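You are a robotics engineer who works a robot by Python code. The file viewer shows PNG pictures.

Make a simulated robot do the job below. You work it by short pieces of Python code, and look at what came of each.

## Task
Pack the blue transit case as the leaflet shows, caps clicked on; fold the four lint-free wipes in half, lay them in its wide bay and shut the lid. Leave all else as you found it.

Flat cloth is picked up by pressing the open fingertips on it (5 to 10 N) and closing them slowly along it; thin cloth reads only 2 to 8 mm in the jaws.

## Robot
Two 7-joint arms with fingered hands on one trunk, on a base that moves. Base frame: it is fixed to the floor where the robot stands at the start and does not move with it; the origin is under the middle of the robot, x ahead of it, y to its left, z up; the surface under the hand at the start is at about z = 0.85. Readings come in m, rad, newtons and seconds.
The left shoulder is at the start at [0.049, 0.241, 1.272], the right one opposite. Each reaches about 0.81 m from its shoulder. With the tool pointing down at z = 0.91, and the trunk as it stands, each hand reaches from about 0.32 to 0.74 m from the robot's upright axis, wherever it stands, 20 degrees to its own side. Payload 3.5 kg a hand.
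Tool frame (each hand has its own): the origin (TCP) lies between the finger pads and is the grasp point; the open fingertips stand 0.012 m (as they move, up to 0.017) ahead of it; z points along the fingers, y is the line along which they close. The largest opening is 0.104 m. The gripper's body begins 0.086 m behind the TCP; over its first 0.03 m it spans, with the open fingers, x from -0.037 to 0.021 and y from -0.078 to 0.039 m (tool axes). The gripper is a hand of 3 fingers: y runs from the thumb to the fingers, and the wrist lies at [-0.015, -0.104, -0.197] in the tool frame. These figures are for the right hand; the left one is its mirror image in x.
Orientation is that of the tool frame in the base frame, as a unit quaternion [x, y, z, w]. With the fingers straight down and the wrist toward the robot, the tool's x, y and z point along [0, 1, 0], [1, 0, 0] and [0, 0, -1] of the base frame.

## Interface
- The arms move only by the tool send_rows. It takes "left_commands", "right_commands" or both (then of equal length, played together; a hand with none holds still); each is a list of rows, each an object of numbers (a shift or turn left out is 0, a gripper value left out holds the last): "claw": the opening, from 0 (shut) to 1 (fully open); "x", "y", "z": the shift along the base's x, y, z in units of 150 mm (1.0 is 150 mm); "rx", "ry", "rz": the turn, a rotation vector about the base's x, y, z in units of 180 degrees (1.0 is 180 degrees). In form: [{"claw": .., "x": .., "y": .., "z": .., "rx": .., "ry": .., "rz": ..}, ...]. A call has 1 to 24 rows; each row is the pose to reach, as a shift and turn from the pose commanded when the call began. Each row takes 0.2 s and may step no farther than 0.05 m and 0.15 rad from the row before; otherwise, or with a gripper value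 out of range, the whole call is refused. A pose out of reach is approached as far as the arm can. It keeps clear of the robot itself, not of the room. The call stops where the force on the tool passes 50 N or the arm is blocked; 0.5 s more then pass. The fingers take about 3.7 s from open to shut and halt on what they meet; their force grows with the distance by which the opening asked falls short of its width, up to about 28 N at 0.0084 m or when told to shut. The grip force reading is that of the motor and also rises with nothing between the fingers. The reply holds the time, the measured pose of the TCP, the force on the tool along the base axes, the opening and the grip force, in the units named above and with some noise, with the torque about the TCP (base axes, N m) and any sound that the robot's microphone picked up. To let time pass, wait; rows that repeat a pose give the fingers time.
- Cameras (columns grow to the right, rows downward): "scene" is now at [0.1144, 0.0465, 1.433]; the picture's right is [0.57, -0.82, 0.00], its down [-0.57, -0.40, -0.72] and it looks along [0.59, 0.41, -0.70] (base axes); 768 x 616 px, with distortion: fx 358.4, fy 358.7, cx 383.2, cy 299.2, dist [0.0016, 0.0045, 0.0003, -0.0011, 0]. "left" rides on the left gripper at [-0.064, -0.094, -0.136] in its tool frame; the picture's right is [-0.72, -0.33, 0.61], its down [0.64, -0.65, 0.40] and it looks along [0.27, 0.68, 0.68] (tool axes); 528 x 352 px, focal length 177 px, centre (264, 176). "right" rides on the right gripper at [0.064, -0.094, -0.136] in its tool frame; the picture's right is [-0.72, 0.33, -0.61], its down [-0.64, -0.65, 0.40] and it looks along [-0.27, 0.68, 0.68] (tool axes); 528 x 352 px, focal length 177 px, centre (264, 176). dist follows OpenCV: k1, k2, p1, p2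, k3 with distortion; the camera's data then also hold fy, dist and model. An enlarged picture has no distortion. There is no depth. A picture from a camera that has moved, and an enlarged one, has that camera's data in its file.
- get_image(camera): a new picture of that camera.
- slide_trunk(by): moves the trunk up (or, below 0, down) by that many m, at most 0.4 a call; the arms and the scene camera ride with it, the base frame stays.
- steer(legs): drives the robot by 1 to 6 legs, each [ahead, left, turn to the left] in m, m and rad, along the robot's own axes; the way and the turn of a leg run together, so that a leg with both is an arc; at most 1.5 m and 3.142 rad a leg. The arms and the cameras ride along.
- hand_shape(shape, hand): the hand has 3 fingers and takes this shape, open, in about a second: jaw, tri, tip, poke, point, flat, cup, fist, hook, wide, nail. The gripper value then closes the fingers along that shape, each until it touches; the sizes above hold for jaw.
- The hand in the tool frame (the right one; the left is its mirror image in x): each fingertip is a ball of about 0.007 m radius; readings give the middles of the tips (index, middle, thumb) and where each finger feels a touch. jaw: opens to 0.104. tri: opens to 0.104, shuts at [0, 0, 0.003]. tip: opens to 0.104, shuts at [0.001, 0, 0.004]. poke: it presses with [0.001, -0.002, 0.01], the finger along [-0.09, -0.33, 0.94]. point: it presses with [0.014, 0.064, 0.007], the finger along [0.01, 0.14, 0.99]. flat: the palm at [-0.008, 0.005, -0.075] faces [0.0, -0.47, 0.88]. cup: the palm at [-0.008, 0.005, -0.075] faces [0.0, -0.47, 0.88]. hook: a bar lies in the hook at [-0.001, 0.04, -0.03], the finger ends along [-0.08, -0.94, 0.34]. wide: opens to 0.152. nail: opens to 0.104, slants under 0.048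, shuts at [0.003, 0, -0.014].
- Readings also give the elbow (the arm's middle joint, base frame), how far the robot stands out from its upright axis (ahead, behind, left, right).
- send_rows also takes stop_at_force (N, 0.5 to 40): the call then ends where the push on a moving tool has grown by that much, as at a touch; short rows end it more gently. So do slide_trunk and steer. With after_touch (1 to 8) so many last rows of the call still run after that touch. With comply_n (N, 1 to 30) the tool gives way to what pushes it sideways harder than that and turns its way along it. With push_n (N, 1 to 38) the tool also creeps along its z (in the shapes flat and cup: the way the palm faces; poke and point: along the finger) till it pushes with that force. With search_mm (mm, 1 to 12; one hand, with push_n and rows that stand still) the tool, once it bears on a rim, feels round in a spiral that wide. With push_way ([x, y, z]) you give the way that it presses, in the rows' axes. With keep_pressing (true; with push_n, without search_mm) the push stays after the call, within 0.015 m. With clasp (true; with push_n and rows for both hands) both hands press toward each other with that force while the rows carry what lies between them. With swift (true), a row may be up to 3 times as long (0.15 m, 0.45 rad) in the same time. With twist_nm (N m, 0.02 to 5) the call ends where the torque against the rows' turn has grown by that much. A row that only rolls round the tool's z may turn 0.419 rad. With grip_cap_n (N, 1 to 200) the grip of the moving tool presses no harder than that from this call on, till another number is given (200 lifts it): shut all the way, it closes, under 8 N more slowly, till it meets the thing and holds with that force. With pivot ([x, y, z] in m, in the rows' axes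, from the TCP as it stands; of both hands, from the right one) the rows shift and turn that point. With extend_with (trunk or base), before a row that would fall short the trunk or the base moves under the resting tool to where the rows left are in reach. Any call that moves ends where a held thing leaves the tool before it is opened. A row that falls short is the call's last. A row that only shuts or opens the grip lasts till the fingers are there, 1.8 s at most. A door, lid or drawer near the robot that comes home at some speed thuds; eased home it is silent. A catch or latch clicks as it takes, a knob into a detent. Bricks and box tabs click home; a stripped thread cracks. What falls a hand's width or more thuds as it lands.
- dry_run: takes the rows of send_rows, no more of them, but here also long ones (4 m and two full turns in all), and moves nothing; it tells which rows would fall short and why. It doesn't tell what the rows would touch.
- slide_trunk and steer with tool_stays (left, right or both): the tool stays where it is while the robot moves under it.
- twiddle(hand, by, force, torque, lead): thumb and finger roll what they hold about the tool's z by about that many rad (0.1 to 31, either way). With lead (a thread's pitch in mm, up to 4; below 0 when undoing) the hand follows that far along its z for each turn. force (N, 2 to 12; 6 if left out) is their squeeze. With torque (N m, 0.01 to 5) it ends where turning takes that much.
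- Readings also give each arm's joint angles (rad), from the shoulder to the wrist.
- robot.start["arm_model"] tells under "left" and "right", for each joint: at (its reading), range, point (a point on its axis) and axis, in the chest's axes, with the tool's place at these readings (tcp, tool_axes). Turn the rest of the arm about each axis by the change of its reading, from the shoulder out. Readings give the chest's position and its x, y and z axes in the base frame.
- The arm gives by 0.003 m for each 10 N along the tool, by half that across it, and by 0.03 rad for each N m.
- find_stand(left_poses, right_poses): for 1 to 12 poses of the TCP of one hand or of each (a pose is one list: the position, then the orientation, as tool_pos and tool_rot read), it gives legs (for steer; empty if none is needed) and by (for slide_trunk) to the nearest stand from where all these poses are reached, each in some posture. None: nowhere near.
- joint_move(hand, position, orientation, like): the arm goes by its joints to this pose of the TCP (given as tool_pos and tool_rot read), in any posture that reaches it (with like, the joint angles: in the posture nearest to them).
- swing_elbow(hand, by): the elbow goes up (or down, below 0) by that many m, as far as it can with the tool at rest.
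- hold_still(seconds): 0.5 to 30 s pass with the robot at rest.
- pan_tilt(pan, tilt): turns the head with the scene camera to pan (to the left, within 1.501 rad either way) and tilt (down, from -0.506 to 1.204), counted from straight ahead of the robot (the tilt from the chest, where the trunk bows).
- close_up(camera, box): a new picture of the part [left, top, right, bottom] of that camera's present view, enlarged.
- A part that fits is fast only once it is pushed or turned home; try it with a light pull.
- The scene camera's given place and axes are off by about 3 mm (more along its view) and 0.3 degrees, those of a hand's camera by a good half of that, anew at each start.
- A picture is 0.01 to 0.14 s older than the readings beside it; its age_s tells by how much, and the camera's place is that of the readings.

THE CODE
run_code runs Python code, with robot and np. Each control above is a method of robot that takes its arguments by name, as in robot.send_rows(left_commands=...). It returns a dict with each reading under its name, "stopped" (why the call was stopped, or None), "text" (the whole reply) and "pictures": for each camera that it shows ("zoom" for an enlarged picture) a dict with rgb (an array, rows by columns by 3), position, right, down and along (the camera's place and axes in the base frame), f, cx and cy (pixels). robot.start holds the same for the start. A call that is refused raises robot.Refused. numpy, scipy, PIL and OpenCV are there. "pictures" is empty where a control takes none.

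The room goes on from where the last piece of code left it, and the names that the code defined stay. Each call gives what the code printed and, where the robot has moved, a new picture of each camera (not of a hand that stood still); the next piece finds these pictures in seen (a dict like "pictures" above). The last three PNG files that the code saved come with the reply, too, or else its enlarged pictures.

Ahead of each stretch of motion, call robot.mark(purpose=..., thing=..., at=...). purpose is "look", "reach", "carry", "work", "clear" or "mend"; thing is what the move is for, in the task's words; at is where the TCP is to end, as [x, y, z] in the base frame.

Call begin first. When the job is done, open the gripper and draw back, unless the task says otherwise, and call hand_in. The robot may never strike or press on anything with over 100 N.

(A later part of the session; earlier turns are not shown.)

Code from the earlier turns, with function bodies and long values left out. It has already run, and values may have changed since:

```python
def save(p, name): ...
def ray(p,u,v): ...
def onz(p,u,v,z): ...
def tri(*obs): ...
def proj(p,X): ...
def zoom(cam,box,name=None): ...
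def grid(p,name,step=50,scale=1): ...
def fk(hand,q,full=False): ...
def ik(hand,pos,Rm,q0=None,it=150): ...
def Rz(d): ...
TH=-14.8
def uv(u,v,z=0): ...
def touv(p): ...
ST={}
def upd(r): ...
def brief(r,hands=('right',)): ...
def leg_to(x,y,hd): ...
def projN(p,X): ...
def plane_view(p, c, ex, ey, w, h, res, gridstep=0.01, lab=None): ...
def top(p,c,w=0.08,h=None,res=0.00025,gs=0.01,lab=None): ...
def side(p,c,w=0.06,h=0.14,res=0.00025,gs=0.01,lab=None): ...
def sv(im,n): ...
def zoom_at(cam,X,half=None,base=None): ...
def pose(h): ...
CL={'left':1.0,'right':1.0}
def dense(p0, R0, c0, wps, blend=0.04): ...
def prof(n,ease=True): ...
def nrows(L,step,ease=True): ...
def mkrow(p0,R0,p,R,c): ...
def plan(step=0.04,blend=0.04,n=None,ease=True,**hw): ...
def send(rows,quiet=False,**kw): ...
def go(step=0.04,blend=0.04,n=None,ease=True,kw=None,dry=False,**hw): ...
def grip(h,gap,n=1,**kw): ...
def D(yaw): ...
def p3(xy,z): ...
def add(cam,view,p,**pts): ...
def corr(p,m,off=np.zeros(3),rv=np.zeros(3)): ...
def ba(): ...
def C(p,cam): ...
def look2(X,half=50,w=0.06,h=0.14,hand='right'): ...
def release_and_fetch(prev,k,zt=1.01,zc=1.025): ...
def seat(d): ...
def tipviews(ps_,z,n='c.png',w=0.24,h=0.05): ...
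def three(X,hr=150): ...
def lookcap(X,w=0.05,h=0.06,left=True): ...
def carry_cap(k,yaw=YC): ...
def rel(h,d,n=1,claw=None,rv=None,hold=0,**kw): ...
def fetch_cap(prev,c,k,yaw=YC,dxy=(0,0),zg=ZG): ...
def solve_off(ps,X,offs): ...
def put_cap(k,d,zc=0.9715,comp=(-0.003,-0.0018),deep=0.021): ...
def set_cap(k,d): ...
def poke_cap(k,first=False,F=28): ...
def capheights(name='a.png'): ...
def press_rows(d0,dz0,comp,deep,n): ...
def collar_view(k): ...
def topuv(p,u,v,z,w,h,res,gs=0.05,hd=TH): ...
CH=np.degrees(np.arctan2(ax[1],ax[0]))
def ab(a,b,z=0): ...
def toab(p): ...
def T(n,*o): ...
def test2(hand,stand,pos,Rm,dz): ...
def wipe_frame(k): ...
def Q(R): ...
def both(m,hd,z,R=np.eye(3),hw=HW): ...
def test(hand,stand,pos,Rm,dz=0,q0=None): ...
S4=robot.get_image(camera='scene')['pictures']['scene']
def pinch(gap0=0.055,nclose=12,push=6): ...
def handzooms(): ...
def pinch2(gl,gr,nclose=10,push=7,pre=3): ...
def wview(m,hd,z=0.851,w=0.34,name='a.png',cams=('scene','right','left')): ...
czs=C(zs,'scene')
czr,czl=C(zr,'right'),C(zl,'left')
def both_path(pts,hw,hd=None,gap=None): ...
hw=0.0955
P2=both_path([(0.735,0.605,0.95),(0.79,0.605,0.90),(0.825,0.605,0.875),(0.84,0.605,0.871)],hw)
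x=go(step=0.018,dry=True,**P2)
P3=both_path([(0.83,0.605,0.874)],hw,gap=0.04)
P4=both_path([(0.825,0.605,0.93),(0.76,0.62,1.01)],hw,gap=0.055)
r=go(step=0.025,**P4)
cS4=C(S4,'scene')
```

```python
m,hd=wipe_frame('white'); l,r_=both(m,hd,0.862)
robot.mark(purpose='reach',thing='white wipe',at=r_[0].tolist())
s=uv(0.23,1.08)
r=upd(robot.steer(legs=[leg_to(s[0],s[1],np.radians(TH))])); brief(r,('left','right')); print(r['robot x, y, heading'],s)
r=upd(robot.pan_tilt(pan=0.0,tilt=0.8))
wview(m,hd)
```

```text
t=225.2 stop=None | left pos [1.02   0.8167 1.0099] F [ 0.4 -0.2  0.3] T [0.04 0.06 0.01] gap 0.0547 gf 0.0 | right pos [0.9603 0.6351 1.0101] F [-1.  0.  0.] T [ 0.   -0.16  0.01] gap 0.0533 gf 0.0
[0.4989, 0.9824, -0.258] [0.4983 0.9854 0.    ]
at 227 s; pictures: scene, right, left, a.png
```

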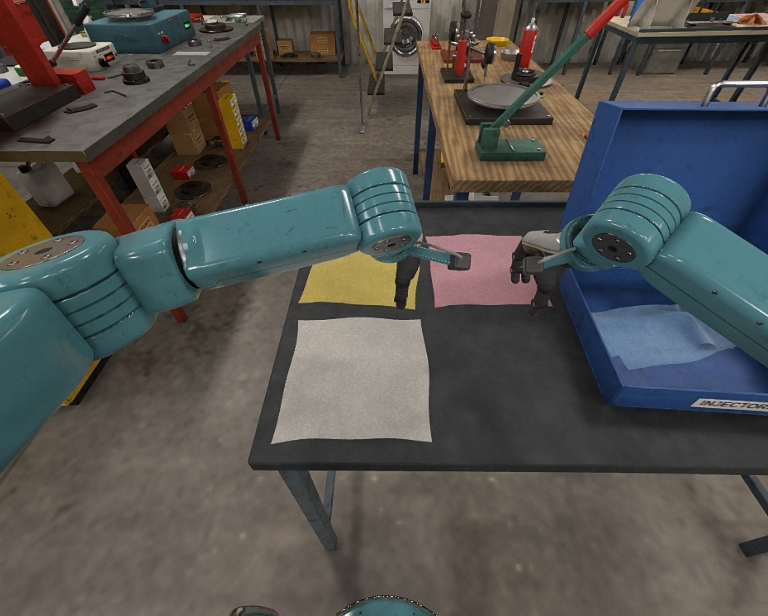

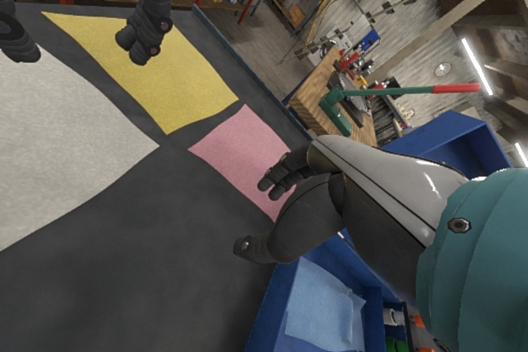

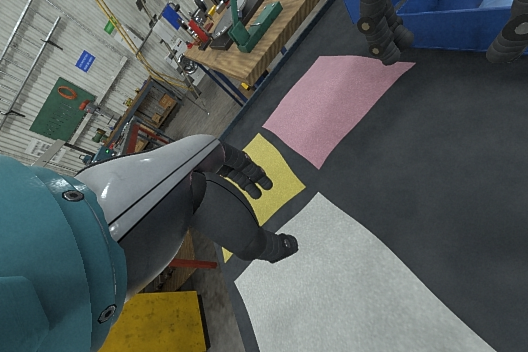

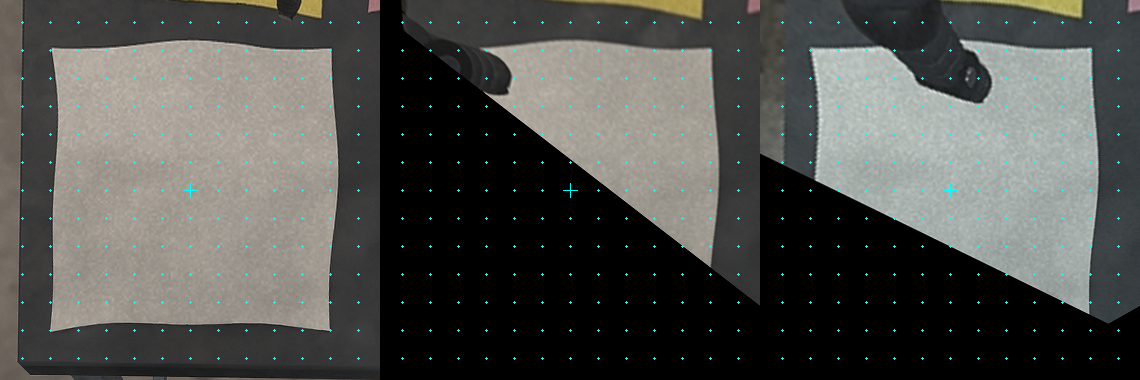

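```python
cS=C(seen['scene'],'scene'); rb=touv(list(ST['robot x, y, heading'][:2])+[0])
print('cam',touv(cS['position'])-rb,'base front',[ (touv(onz(cS,385,597,z))-rb)[:2] for z in (0.2,0.85)])
m=m+Rz(hd)@np.array([0.003,-0.004,0])
G0=0.058
def approach(m,hd,zu=0.94,step=0.03):
    l,r_=both(m,hd,0.8645); lu,ru=both(m,hd,zu)
    r=go(left=[(lu[0],lu[1],G0),(l[0],l[1],G0)],right=[(ru[0],ru[1],G0),(r_[0],r_[1],G0)],step=step)
    rows=[dict(claw=G0/0.104)]*4
    r=send({'left':rows,'right':rows},push_n=6.5); print(ST['left_fingertips'],ST['right_fingertips']); return r
def close_both(n=10):
    rows=[dict(claw=float(G0*(1-(i+1)/n)/0.104)) for i in range(n)]+[dict(claw=0.0)]*3
    r=send({'left':rows,'right':rows},push_n=6.5); print(ST['left_fingertips'],ST['right_fingertips']); return r
r=approach(m,hd)
if min(r['left_ft_force'][2],r['right_ft_force'][2])>4:
    robot.mark(purpose='work',thing='white wipe',at=r['right_tool_pos'])
    r=close_both()
wview(m,hd)
a=zoom('left',[380,0,528,100]); b=zoom('right',[20,0,168,100]); sv(np.hstack([a['rgb'],b['rgb']]).astype(np.uint8),'b.png')
```

```text
cam [0.1336 0.0005 1.4053] base front [array([0.2329, 0.0025]), array([0.1793, 0.0014])]
t=229.2 stop=None | left pos [1.0119 1.0014 0.8641] F [ 0.3 -0.2  0.4] T [0.04 0.06 0.04] gap 0.0569 gf 0.1 | right pos [0.9643 0.8126 0.8643] F [-0.7 -0.2  1.1] T [ 0.02 -0.01  0.02] gap 0.0572 gf 0.1
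t=230.5 stop=None | left pos [1.0121 1.0009 0.8622] F [0.2 0.9 6.9] T [0.12 0.06 0.07] gap 0.0569 gf 0.0 | right pos [0.9643 0.8125 0.8625] F [-1.1 -0.8  7. ] T [-0.11 -0.02 -0.04] gap 0.0576 gf 0.0
[[-0.0053, 0.0358, 0.0039], [0.0107, 0.0343, 0.0044], [0.0002, -0.0371, 0.0034]] [[0.0057, 0.0362, 0.0039], [-0.0114, 0.0356, 0.0045], [0.0002, -0.0365, 0.0031]]
t=231.8 stop=stopped in row 2 (left hand): the held thing left the tool; the commanded pose is now the measured one | left pos [1.0125 1.0004 0.8624] F [-0.3  0.5  4.3] T [ 0.06 -0.06  0.05] gap 0.0454 gf 0.0 | right pos [0.9644 0.8129 0.8624] F [-1.2  0.   3.4] T [-0.03 -0.09 -0.03] gap 0.0436 gf 0.1
[[-0.0064, 0.0317, 0.0042], [0.0113, 0.0303, 0.0043], [-0.0007, -0.0316, 0.0032]] [[0.0063, 0.0304, 0.0041], [-0.0104, 0.0307, 0.0041], [-0.0001, -0.0299, 0.0024]]
at 232 s; pictures: scene, right, left, a.png, b.png
```

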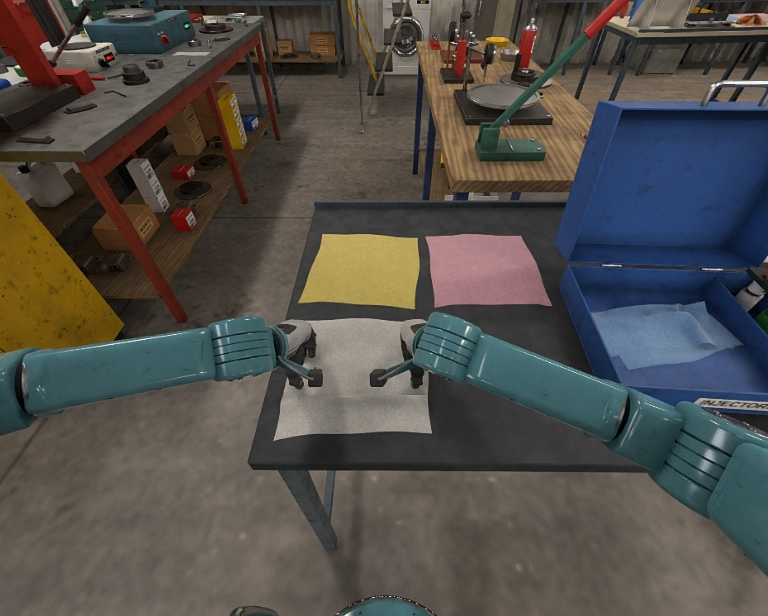

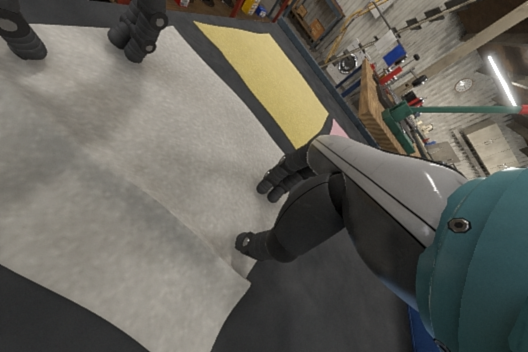

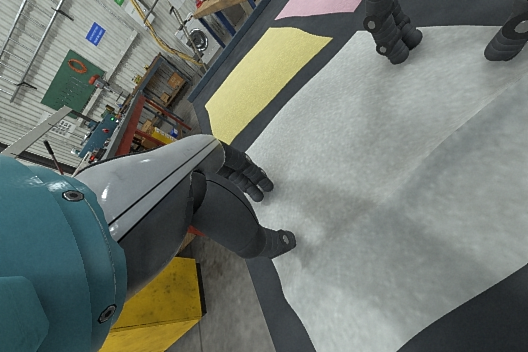

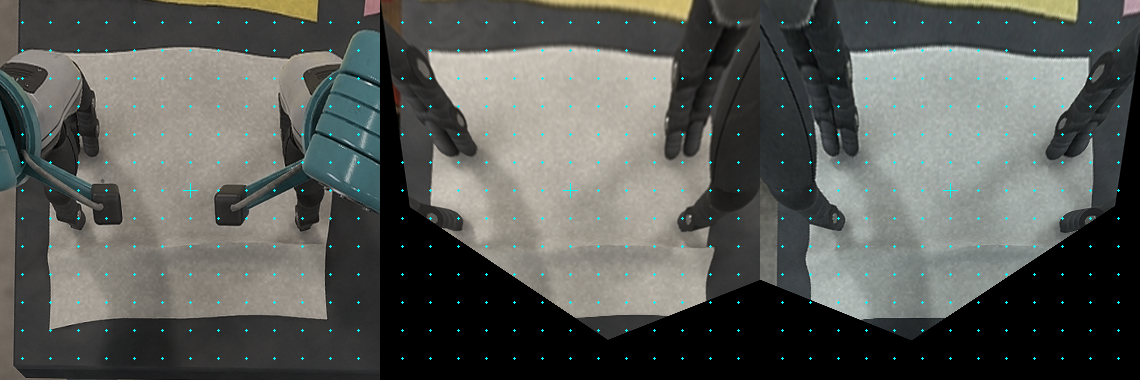

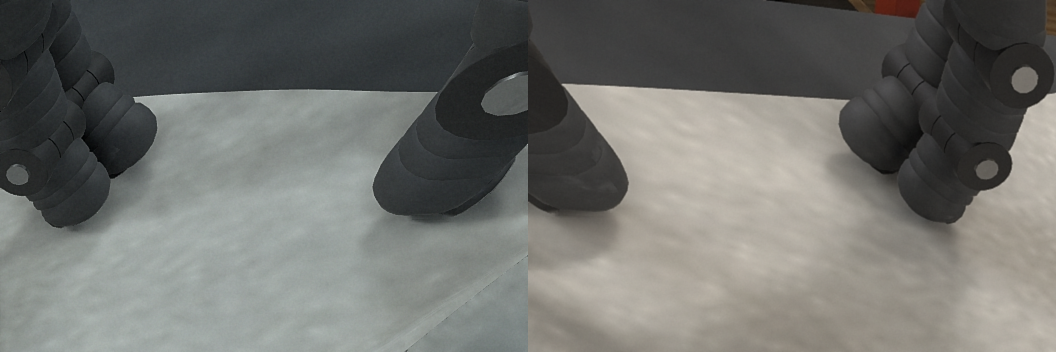

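```python
rows=[dict(claw=0.0445/0.104)]*2+[dict(claw=0.0)]*8
r=send({'left':rows,'right':rows},push_n=6.5); print(ST['left_fingertips'],ST['right_fingertips'])
wview(m,hd)
a=zoom('left',[380,0,528,100]); b=zoom('right',[20,0,168,100]); sv(np.hstack([a['rgb'],b['rgb']]).astype(np.uint8),'b.png')
```

```text
t=233.3 stop=stopped in row 1 (right hand): the held thing left the tool; the commanded pose is now the measured one | left pos [1.0137 0.9994 0.862 ] F [ 0.7 -0.7  2.2] T [ 0.05 -0.1   0.08] gap 0.0277 gf 4.9 | right pos [0.9657 0.8131 0.8624] F [0.2 0.1 4.1] T [ 0.   -0.03 -0.02] gap 0.0443 gf 0.0
[[-0.006, 0.0206, 0.0044], [0.0109, 0.0197, 0.0026], [-0.0009, -0.0174, 0.0023]] [[0.0063, 0.0304, 0.0041], [-0.0108, 0.0304, 0.0039], [-0.0001, -0.0299, 0.0024]]
at 233 s; pictures: scene, right, left, a.png, b.png
```

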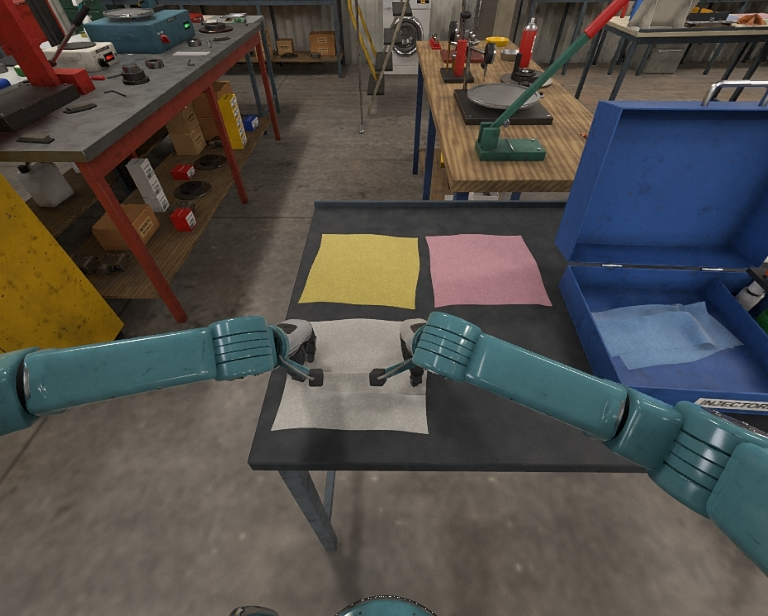

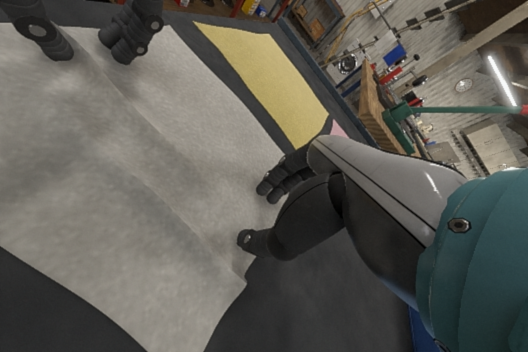

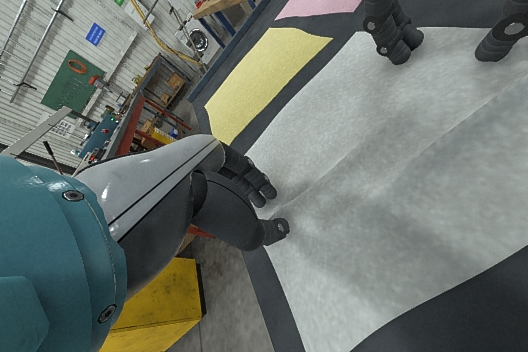

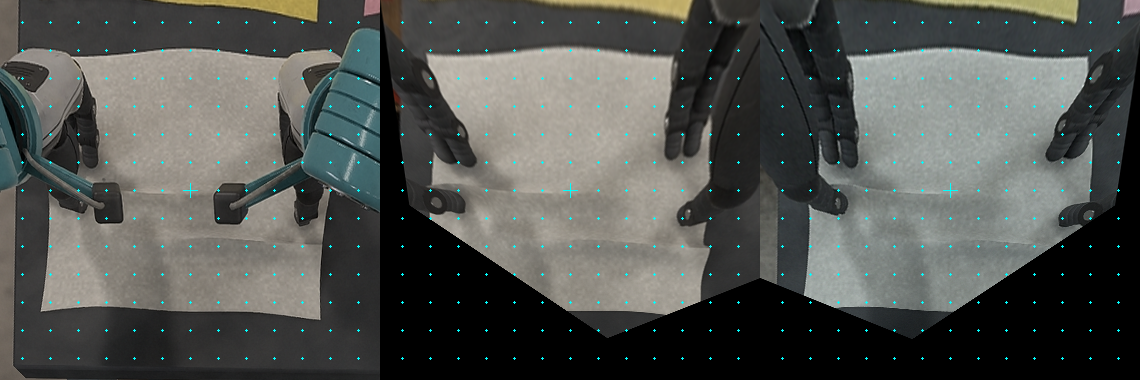

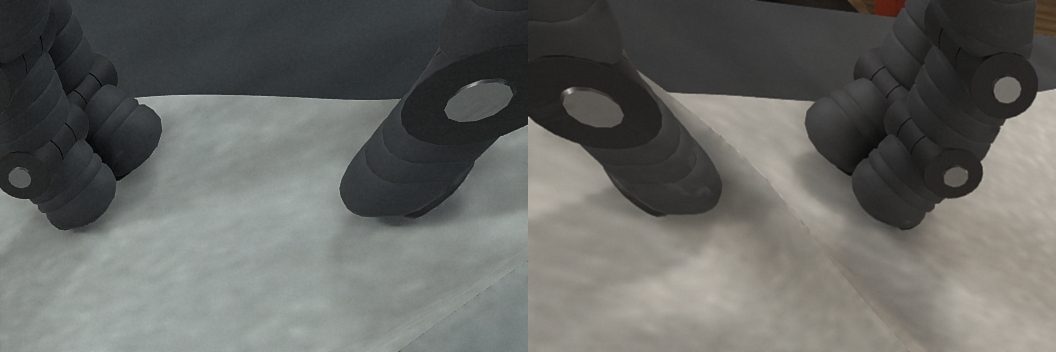

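```python
rows=[dict(claw=0.0)]*5
r=send({'left':rows,'right':rows},push_n=6.5); print(ST['left_fingertips'],ST['right_fingertips'])
wview(m,hd)
a=zoom('left',[380,0,528,100]); b=zoom('right',[20,0,168,100]); sv(np.hstack([a['rgb'],b['rgb']]).astype(np.uint8),'b.png')
```

```text
t=236.7 stop=None | left pos [1.0126 0.9989 0.8614] F [-0.3 -2.   6.3] T [ 0.04 -0.02  0.02] gap 0.0036 gf 28.0 | right pos [0.9657 0.8134 0.8594] F [-1.6  0.7  5.6] T [-0.08 -0.04 -0.01] gap 0.0018 gf 28.1
[[-0.0075, 0.0068, 0.0032], [0.0112, 0.007, 0.0038], [-0.0003, -0.0001, -0.0003]] [[0.0053, -0.0091, -0.001], [-0.0121, 0.0094, 0.0008], [-0.0055, -0.0026, -0.0013]]
at 237 s; pictures: scene, right, left, a.png, b.png
```

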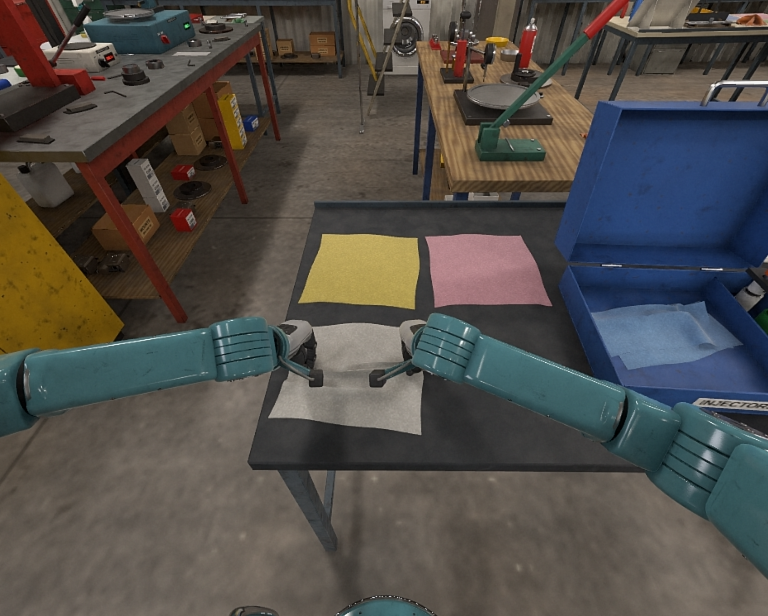

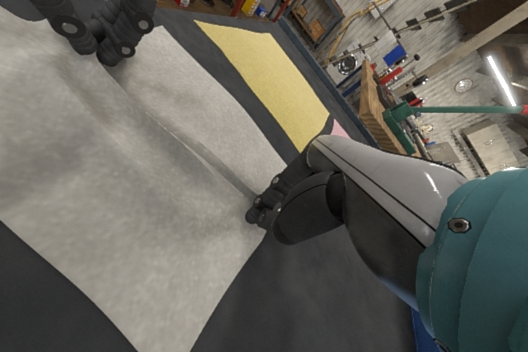

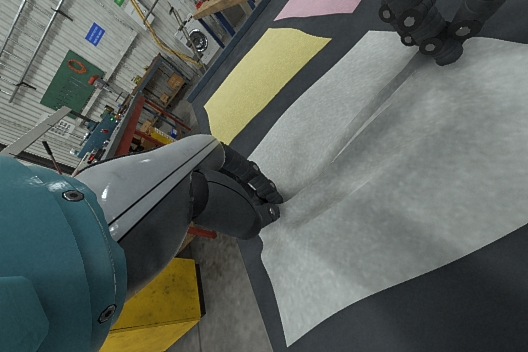

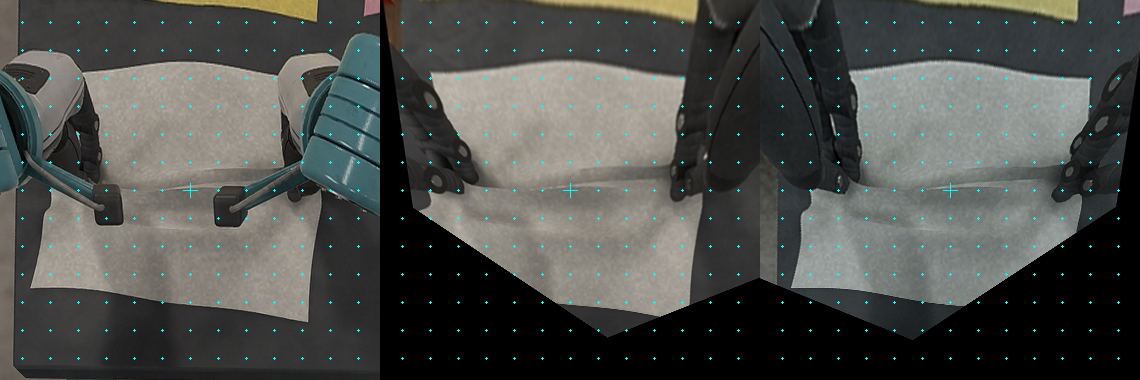

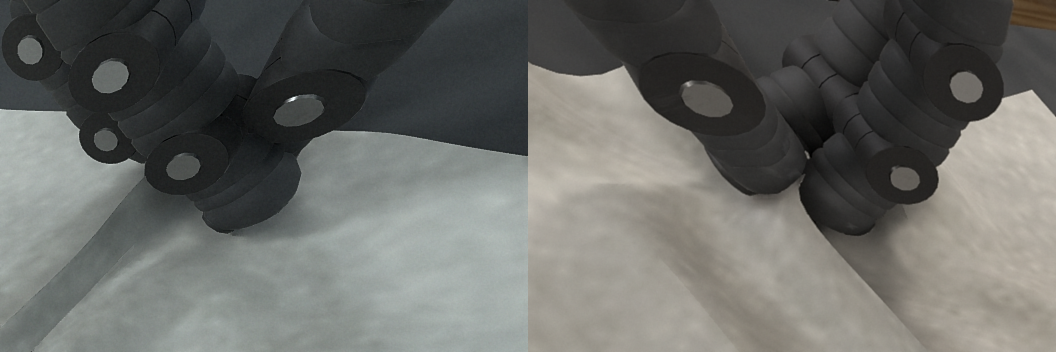

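```python
pl,Rl=pose('left'); pr_,Rr=pose('right'); CL['left']=CL['right']=0
robot.mark(purpose='work',thing='white wipe (fold in half)',at=p3(pr_,1.05).tolist())
r=go(left=[(p3(pl,0.90),)],right=[(p3(pr_,0.90),)],step=0.012)
wview(m,hd)
a=zoom('left',[350,0,528,120]); b=zoom('right',[0,0,178,120]); sv(np.hstack([a['rgb'],b['rgb']]).astype(np.uint8),'b.png')
```

```text
t=238.1 stop=None | left pos [1.0127 1.0002 0.8971] F [-0.1 -1.  -0.6] T [-0.03  0.    0.01] gap 0.0032 gf 28.0 | right pos [0.9654 0.8132 0.8975] F [ 0.   1.5 -0.2] T [-0.08 -0.04 -0.03] gap 0.0014 gf 27.8
at 238 s; pictures: scene, right, left, a.png, b.png
```

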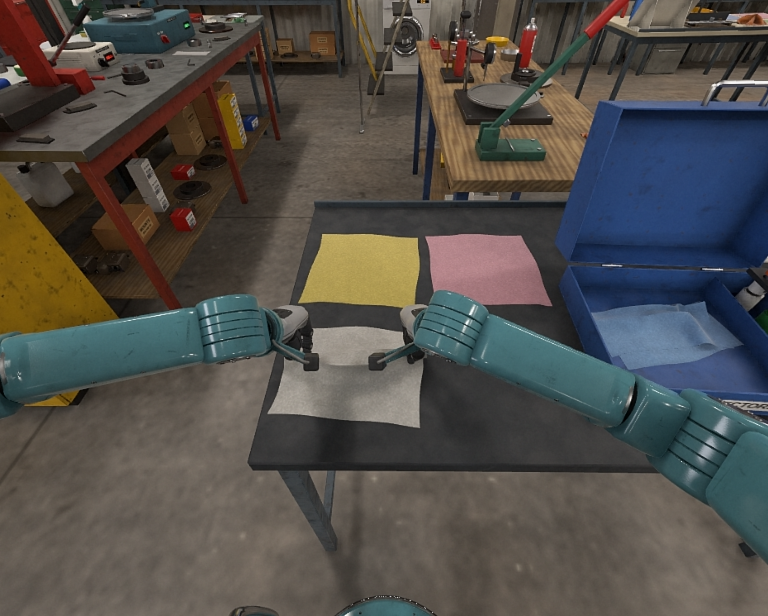

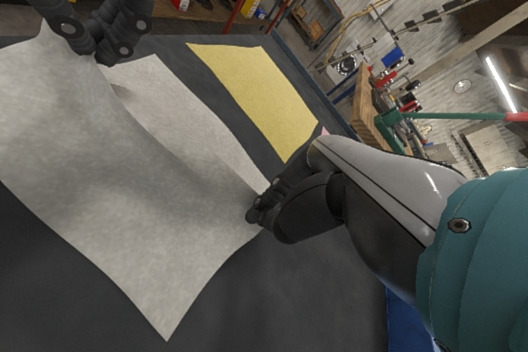

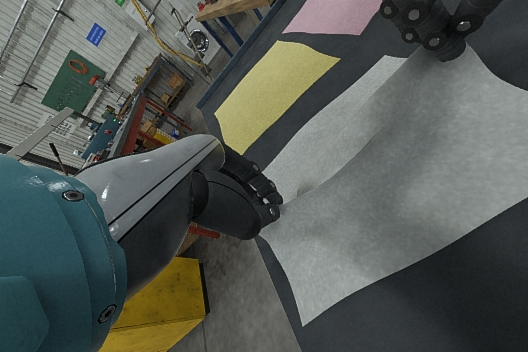

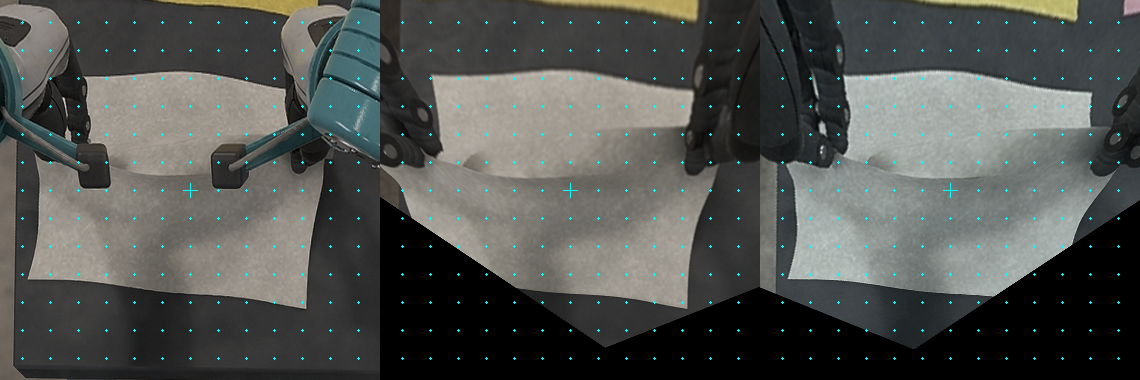

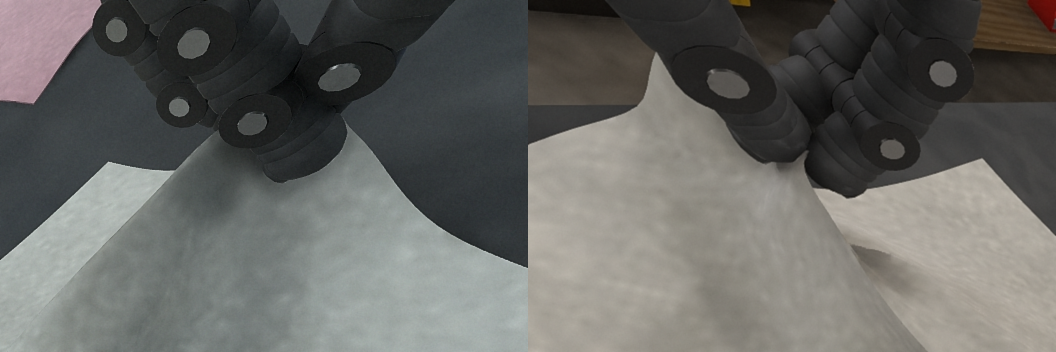

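```python
pl,Rl=pose('left'); pr_,Rr=pose('right'); mid=(pl+pr_)/2; hw=np.linalg.norm((pl-pr_)[:2])/2; print(hw)
l,r_=both(mid+uv(0.04,-0.03),CH,1.055,hw=hw)
r=go(left=[(p3(pl,0.97),),(l[0],l[1])],right=[(p3(pr_,0.97),),(r_[0],r_[1])],step=0.02)
def hang():
    global czs,czr,czl
    mid=(pose('left')[0]+pose('right')[0])/2
    zs=zoom_at('scene',p3(mid,0.98),half=130); czs=C(zs,'scene'); save(zs,'a.png')
    zr=zoom('right',[20,20,380,260],'b.png'); zl=zoom('left',[168,10,528,250],'c.png')
    czr,czl=C(zr,'right'),C(zl,'left')
hang()
```

```text
0.0964446602980175
t=240.7 stop=None | left pos [1.0505 0.9589 1.0551] F [-0.1 -0.7 -0.5] T [-0.05 -0.01  0.  ] gap 0.0032 gf 27.9 | right pos [0.9901 0.7759 1.0541] F [-0.6  1.1  0.1] T [-0.03 -0.11  0.  ] gap 0.0014 gf 28.0
at 241 s; pictures: scene, right, left, a.png, b.png, c.png
```

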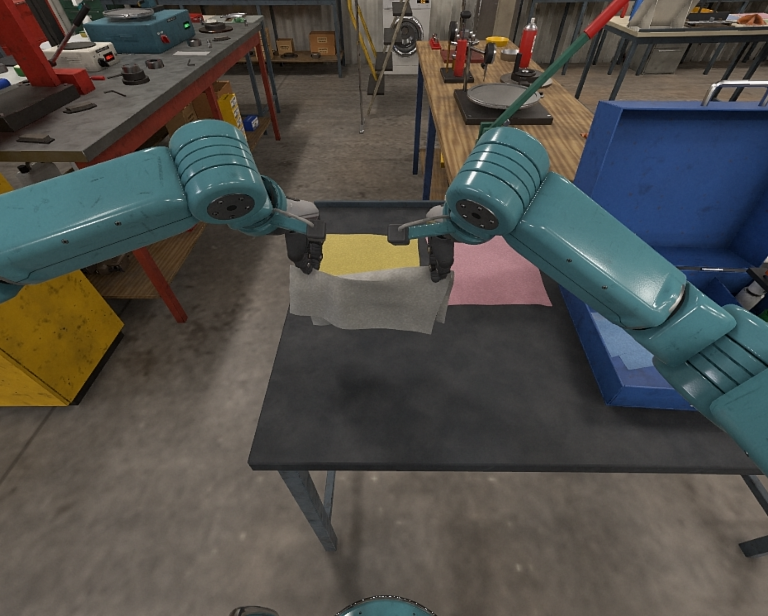

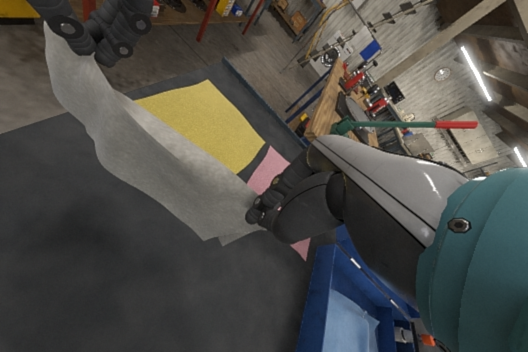

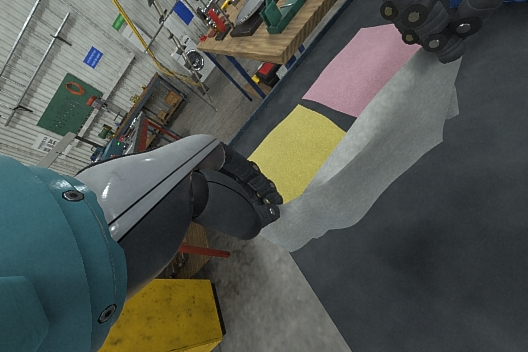

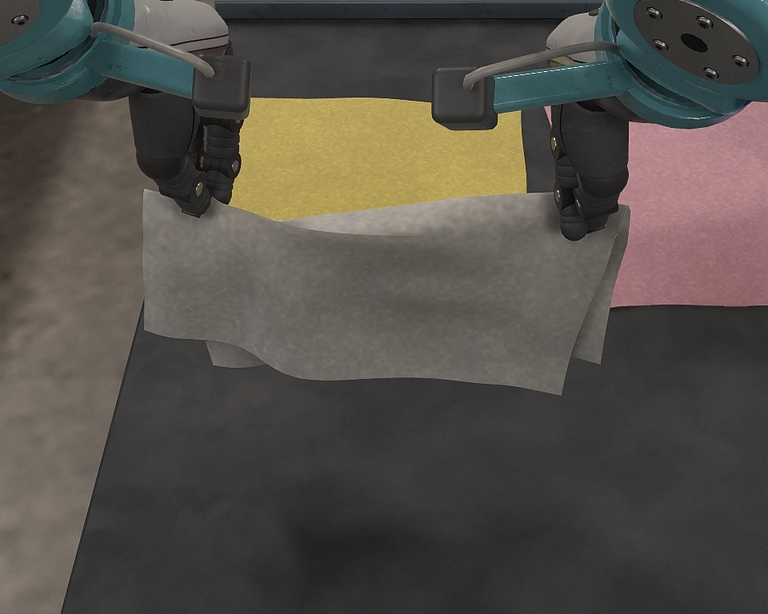

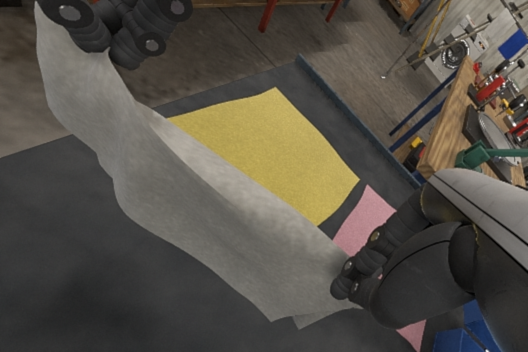

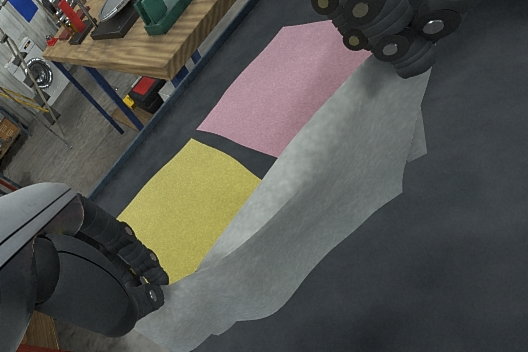

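```python
T('near-left',(czs,145,329),(czr,50,109))
T('far-left',(czs,213,365),(czr,102,168),(czl,224,336))
T('near-right',(czs,561,394),(czr,271,320),(czl,402,193))
T('far-right',(czs,601,363),(czr,299,328),(czl,427,154))
T('top-left',(czs,144,189),(czr,37,0)); T('top-right',(czs,629,207),(czl,431,69))
print(toab(pose('left')[0]),toab(pose('right')[0]))
```

```text
near-left [1.0646 1.0017 0.9527] ab [0.6946 1.2862 0.9527] uv [0.7734 1.2404 0.9527] [0.0012, 0.0012]
far-left [1.054  0.9662 0.9215] ab [0.6958 1.2491 0.9215] uv [0.7722 1.2033 0.9215] [0.0032, 0.0026, 0.003]
near-right [0.9855 0.7746 0.9185] ab [0.6911 1.0457 0.9185] uv [0.755  1.0006 0.9185] [0.0003, 0.0024, 0.0021]
far-right [0.9794 0.7555 0.9477] ab [0.6913 1.0257 0.9477] uv [0.7539 0.9806 0.9477] [0.0002, 0.0025, 0.0023]
top-left [1.0531 0.982  1.0576] ab [0.6899 1.2639 1.0576] uv [0.7673 1.2185 1.0576] [0.0054, 0.0054]
top-right [0.9866 0.7562 1.0417] ab [0.698  1.0286 1.0417] uv [0.7607 0.9831 1.0417] [0.0138, 0.0138]
[0.6947 1.2411 1.0551] [0.6951 1.0484 1.0541]
at 241 s; pictures: none, as the robot has not moved
```

```python
BM=0.589
robot.mark(purpose='carry',thing='white wipe',at=ab(0.70,BM-0.096,0.885).tolist())
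s=uv(0.23,0.58)
r=upd(robot.steer(legs=[leg_to(s[0],s[1],np.radians(TH))])); brief(r,('left','right')); print(toab(pose('left')[0]),toab(pose('right')[0]))
hw=0.096; A0=0.805
r=go(step=0.02,blend=0.02,**both_path([(A0,BM,1.045),(A0,BM,0.997),(A0-0.012,BM,0.970),(A0-0.04,BM,0.947)],hw))
save(zoom_at('scene',ab(0.77,0.6,0.89),half=150),'a.png')
```

```text
t=244.9 stop=None | left pos [0.9208 0.4744 1.0551] F [-0.1 -1.  -0.2] T [0.   0.   0.02] gap 0.0032 gf 28.4 | right pos [0.8596 0.292  1.054 ] F [-0.6  1.   0.4] T [-0.04 -0.06 -0.01] gap 0.0014 gf 28.0
[0.7243 0.7405 1.0551] [0.7237 0.5481 1.054 ]
t=247.8 stop=None | left pos [0.9414 0.4086 0.9468] F [ 0.8 -0.7  0.3] T [ 0.04  0.14 -0.01] gap 0.0032 gf 28.2 | right pos [0.8814 0.2268 0.947 ] F [0.2 0.6 1. ] T [-0.01  0.09  0.  ] gap 0.0014 gf 27.6
at 248 s; pictures: scene, right, left, a.png
```

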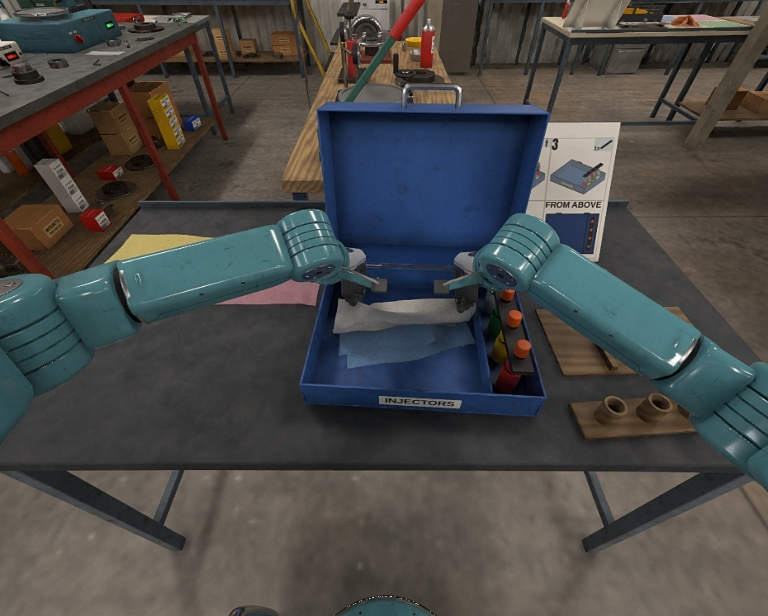

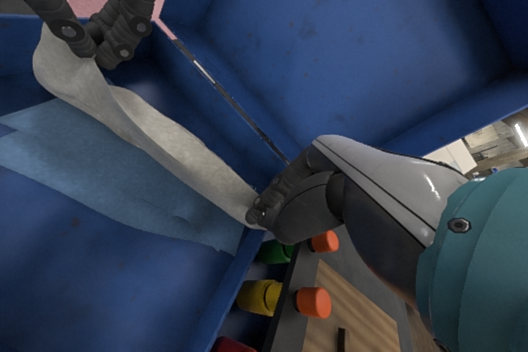

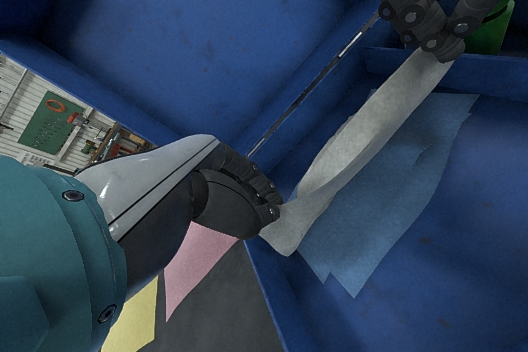

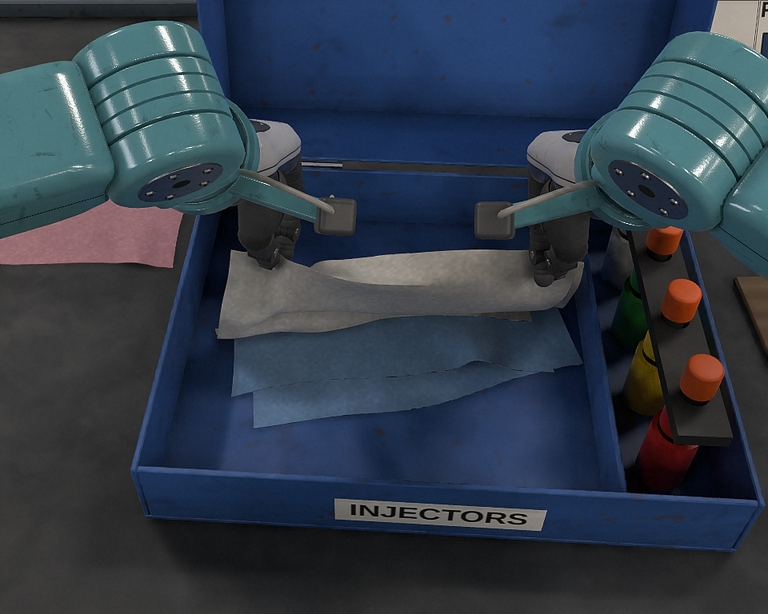

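```python
r=go(step=0.016,blend=0.02,**both_path([(A0-0.082,BM,0.912),(A0-0.106,BM,0.884)],hw))
save(zoom_at('scene',ab(0.75,0.6,0.87),half=130),'a.png')
wview(ab(0.757,0.598),CH,z=0.865,name='b.png')
```

```text
t=249.8 stop=None | left pos [0.8795 0.4301 0.8846] F [ 0.1 -1.4  0. ] T [0.09 0.05 0.05] gap 0.0032 gf 28.3 | right pos [0.8189 0.2473 0.8839] F [-0.2  0.7  0.6] T [ 0.   -0.01  0.01] gap 0.0014 gf 27.8
at 250 s; pictures: scene, right, left, a.png, b.png
```

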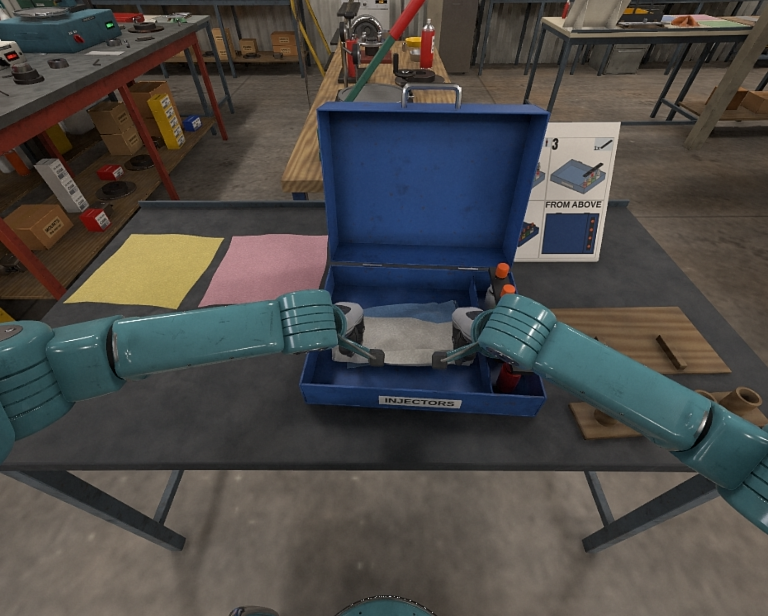

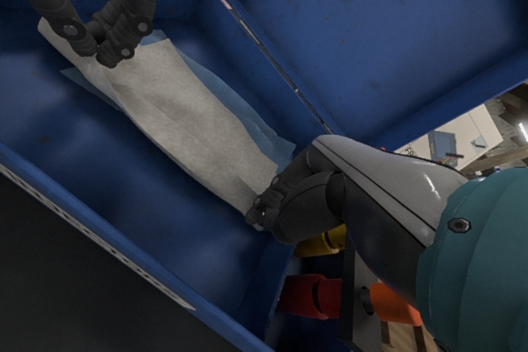

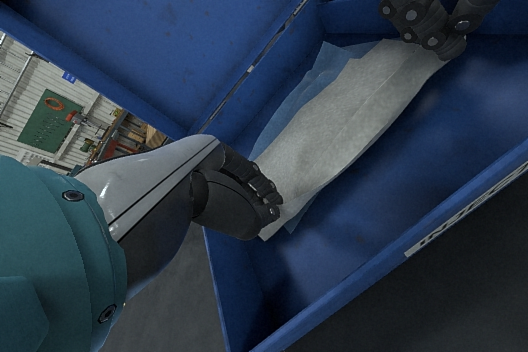

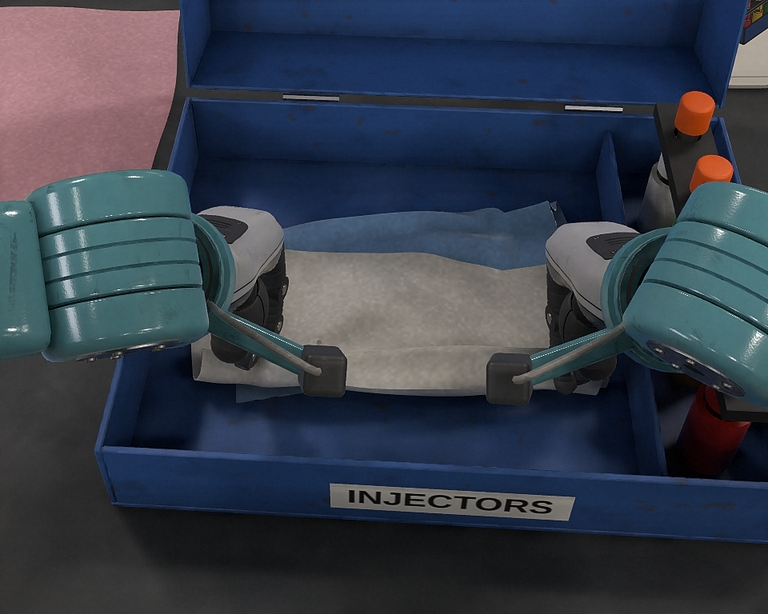

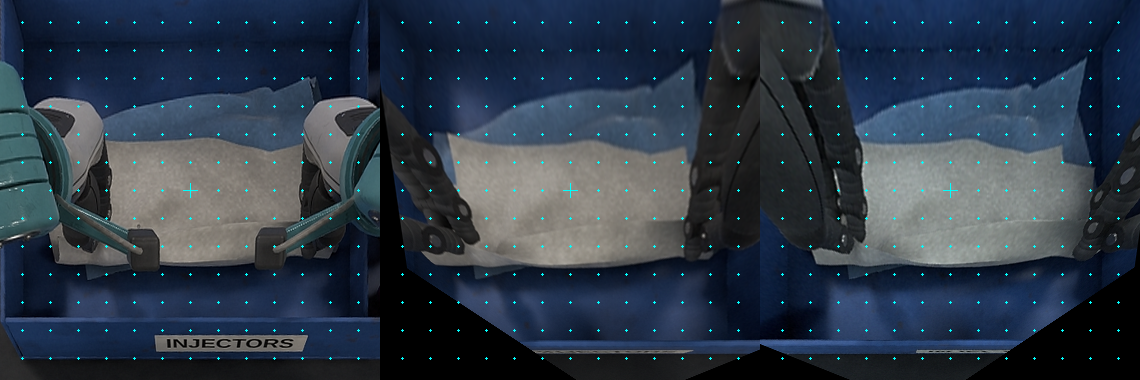

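```python
robot.mark(purpose='clear',thing='white wipe',at=ab(0.78,0.53,1.01).tolist())
r=go(step=0.01,n=7,ease=False,**both_path([(A0-0.114,BM,0.886)],hw,gap=0.036))
P4a=both_path([(A0-0.112,BM,0.94)],hw,gap=0.045); P4b=both_path([(0.76,0.63,1.01)],hw,gap=G0)
r=go(step=0.025,**{h:P4a[h]+P4b[h] for h in P4a})
save(zoom_at('scene',ab(0.75,0.6,0.87),half=130),'a.png')
wview(ab(0.757,0.598),CH,z=0.865,name='b.png')
```

```text
t=251.6 stop=None | left pos [0.872  0.4322 0.8854] F [0.4 0.  0. ] T [0.02 0.05 0.  ] gap 0.0342 gf 0.0 | right pos [0.8111 0.2498 0.8857] F [-0.5 -0.5  0. ] T [ 0.07 -0.07  0.03] gap 0.0320 gf 0.0
t=253.6 stop=None | left pos [0.9505 0.4501 1.0097] F [0.4 0.1 0. ] T [-0.03  0.06 -0.02] gap 0.0565 gf 0.0 | right pos [0.8897 0.268  1.0107] F [-0.6 -0.1  0. ] T [ 0.01 -0.07  0.01] gap 0.0572 gf 0.1
at 254 s; pictures: scene, right, left, a.png, b.png
```

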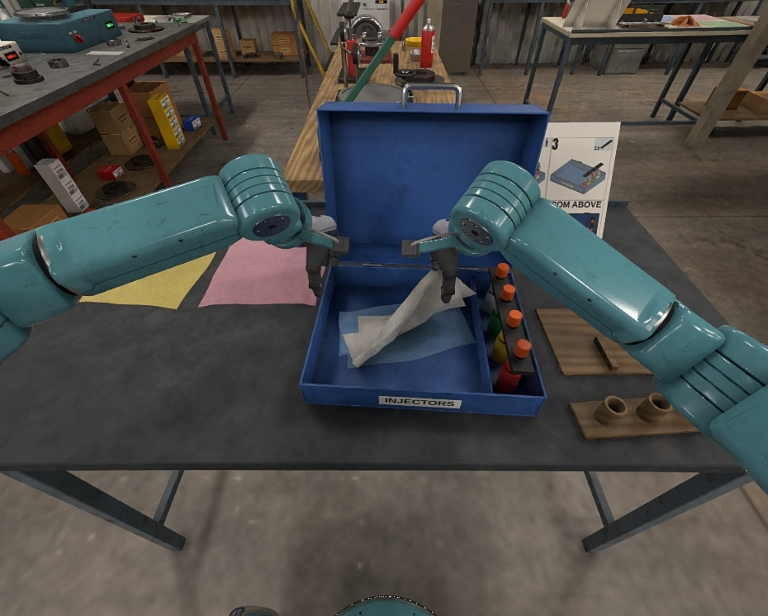

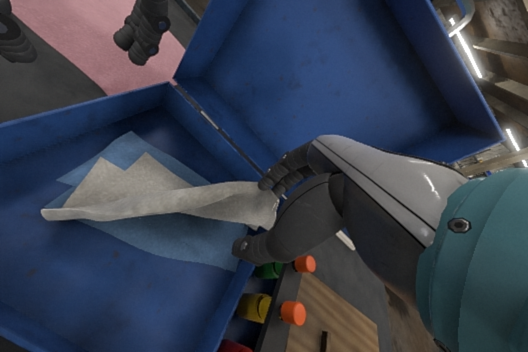

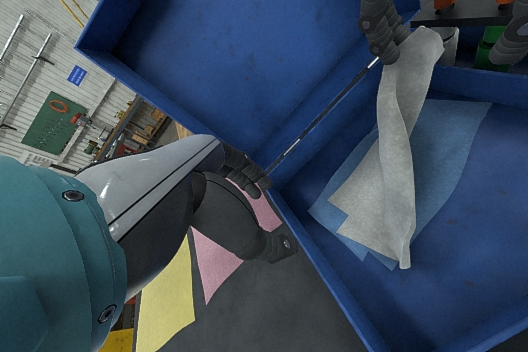

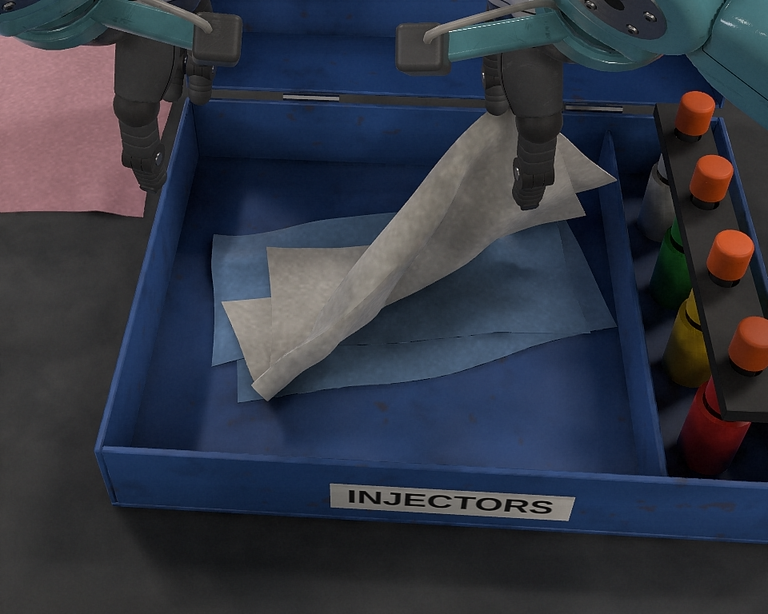

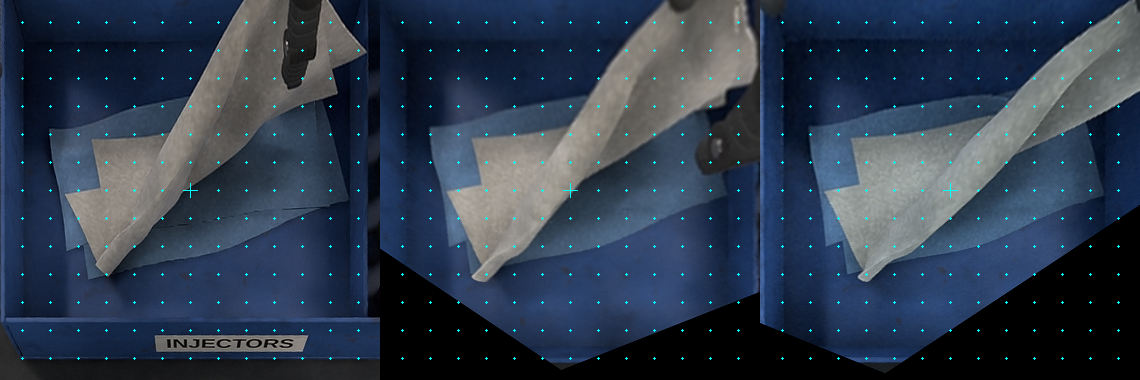

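```python
zoom('left',[340,0,490,100],'a.png'); zoom('right',[220,140,340,220],'b.png'); zoom('scene',[400,245,500,325],'c.png')
print(ST['right_fingertips'])
```

```text
[[0.0054, 0.0348, 0.0041], [-0.0106, 0.0356, 0.0044], [0.0004, -0.0377, 0.0026]]
at 254 s; pictures: a.png, b.png, c.png
```

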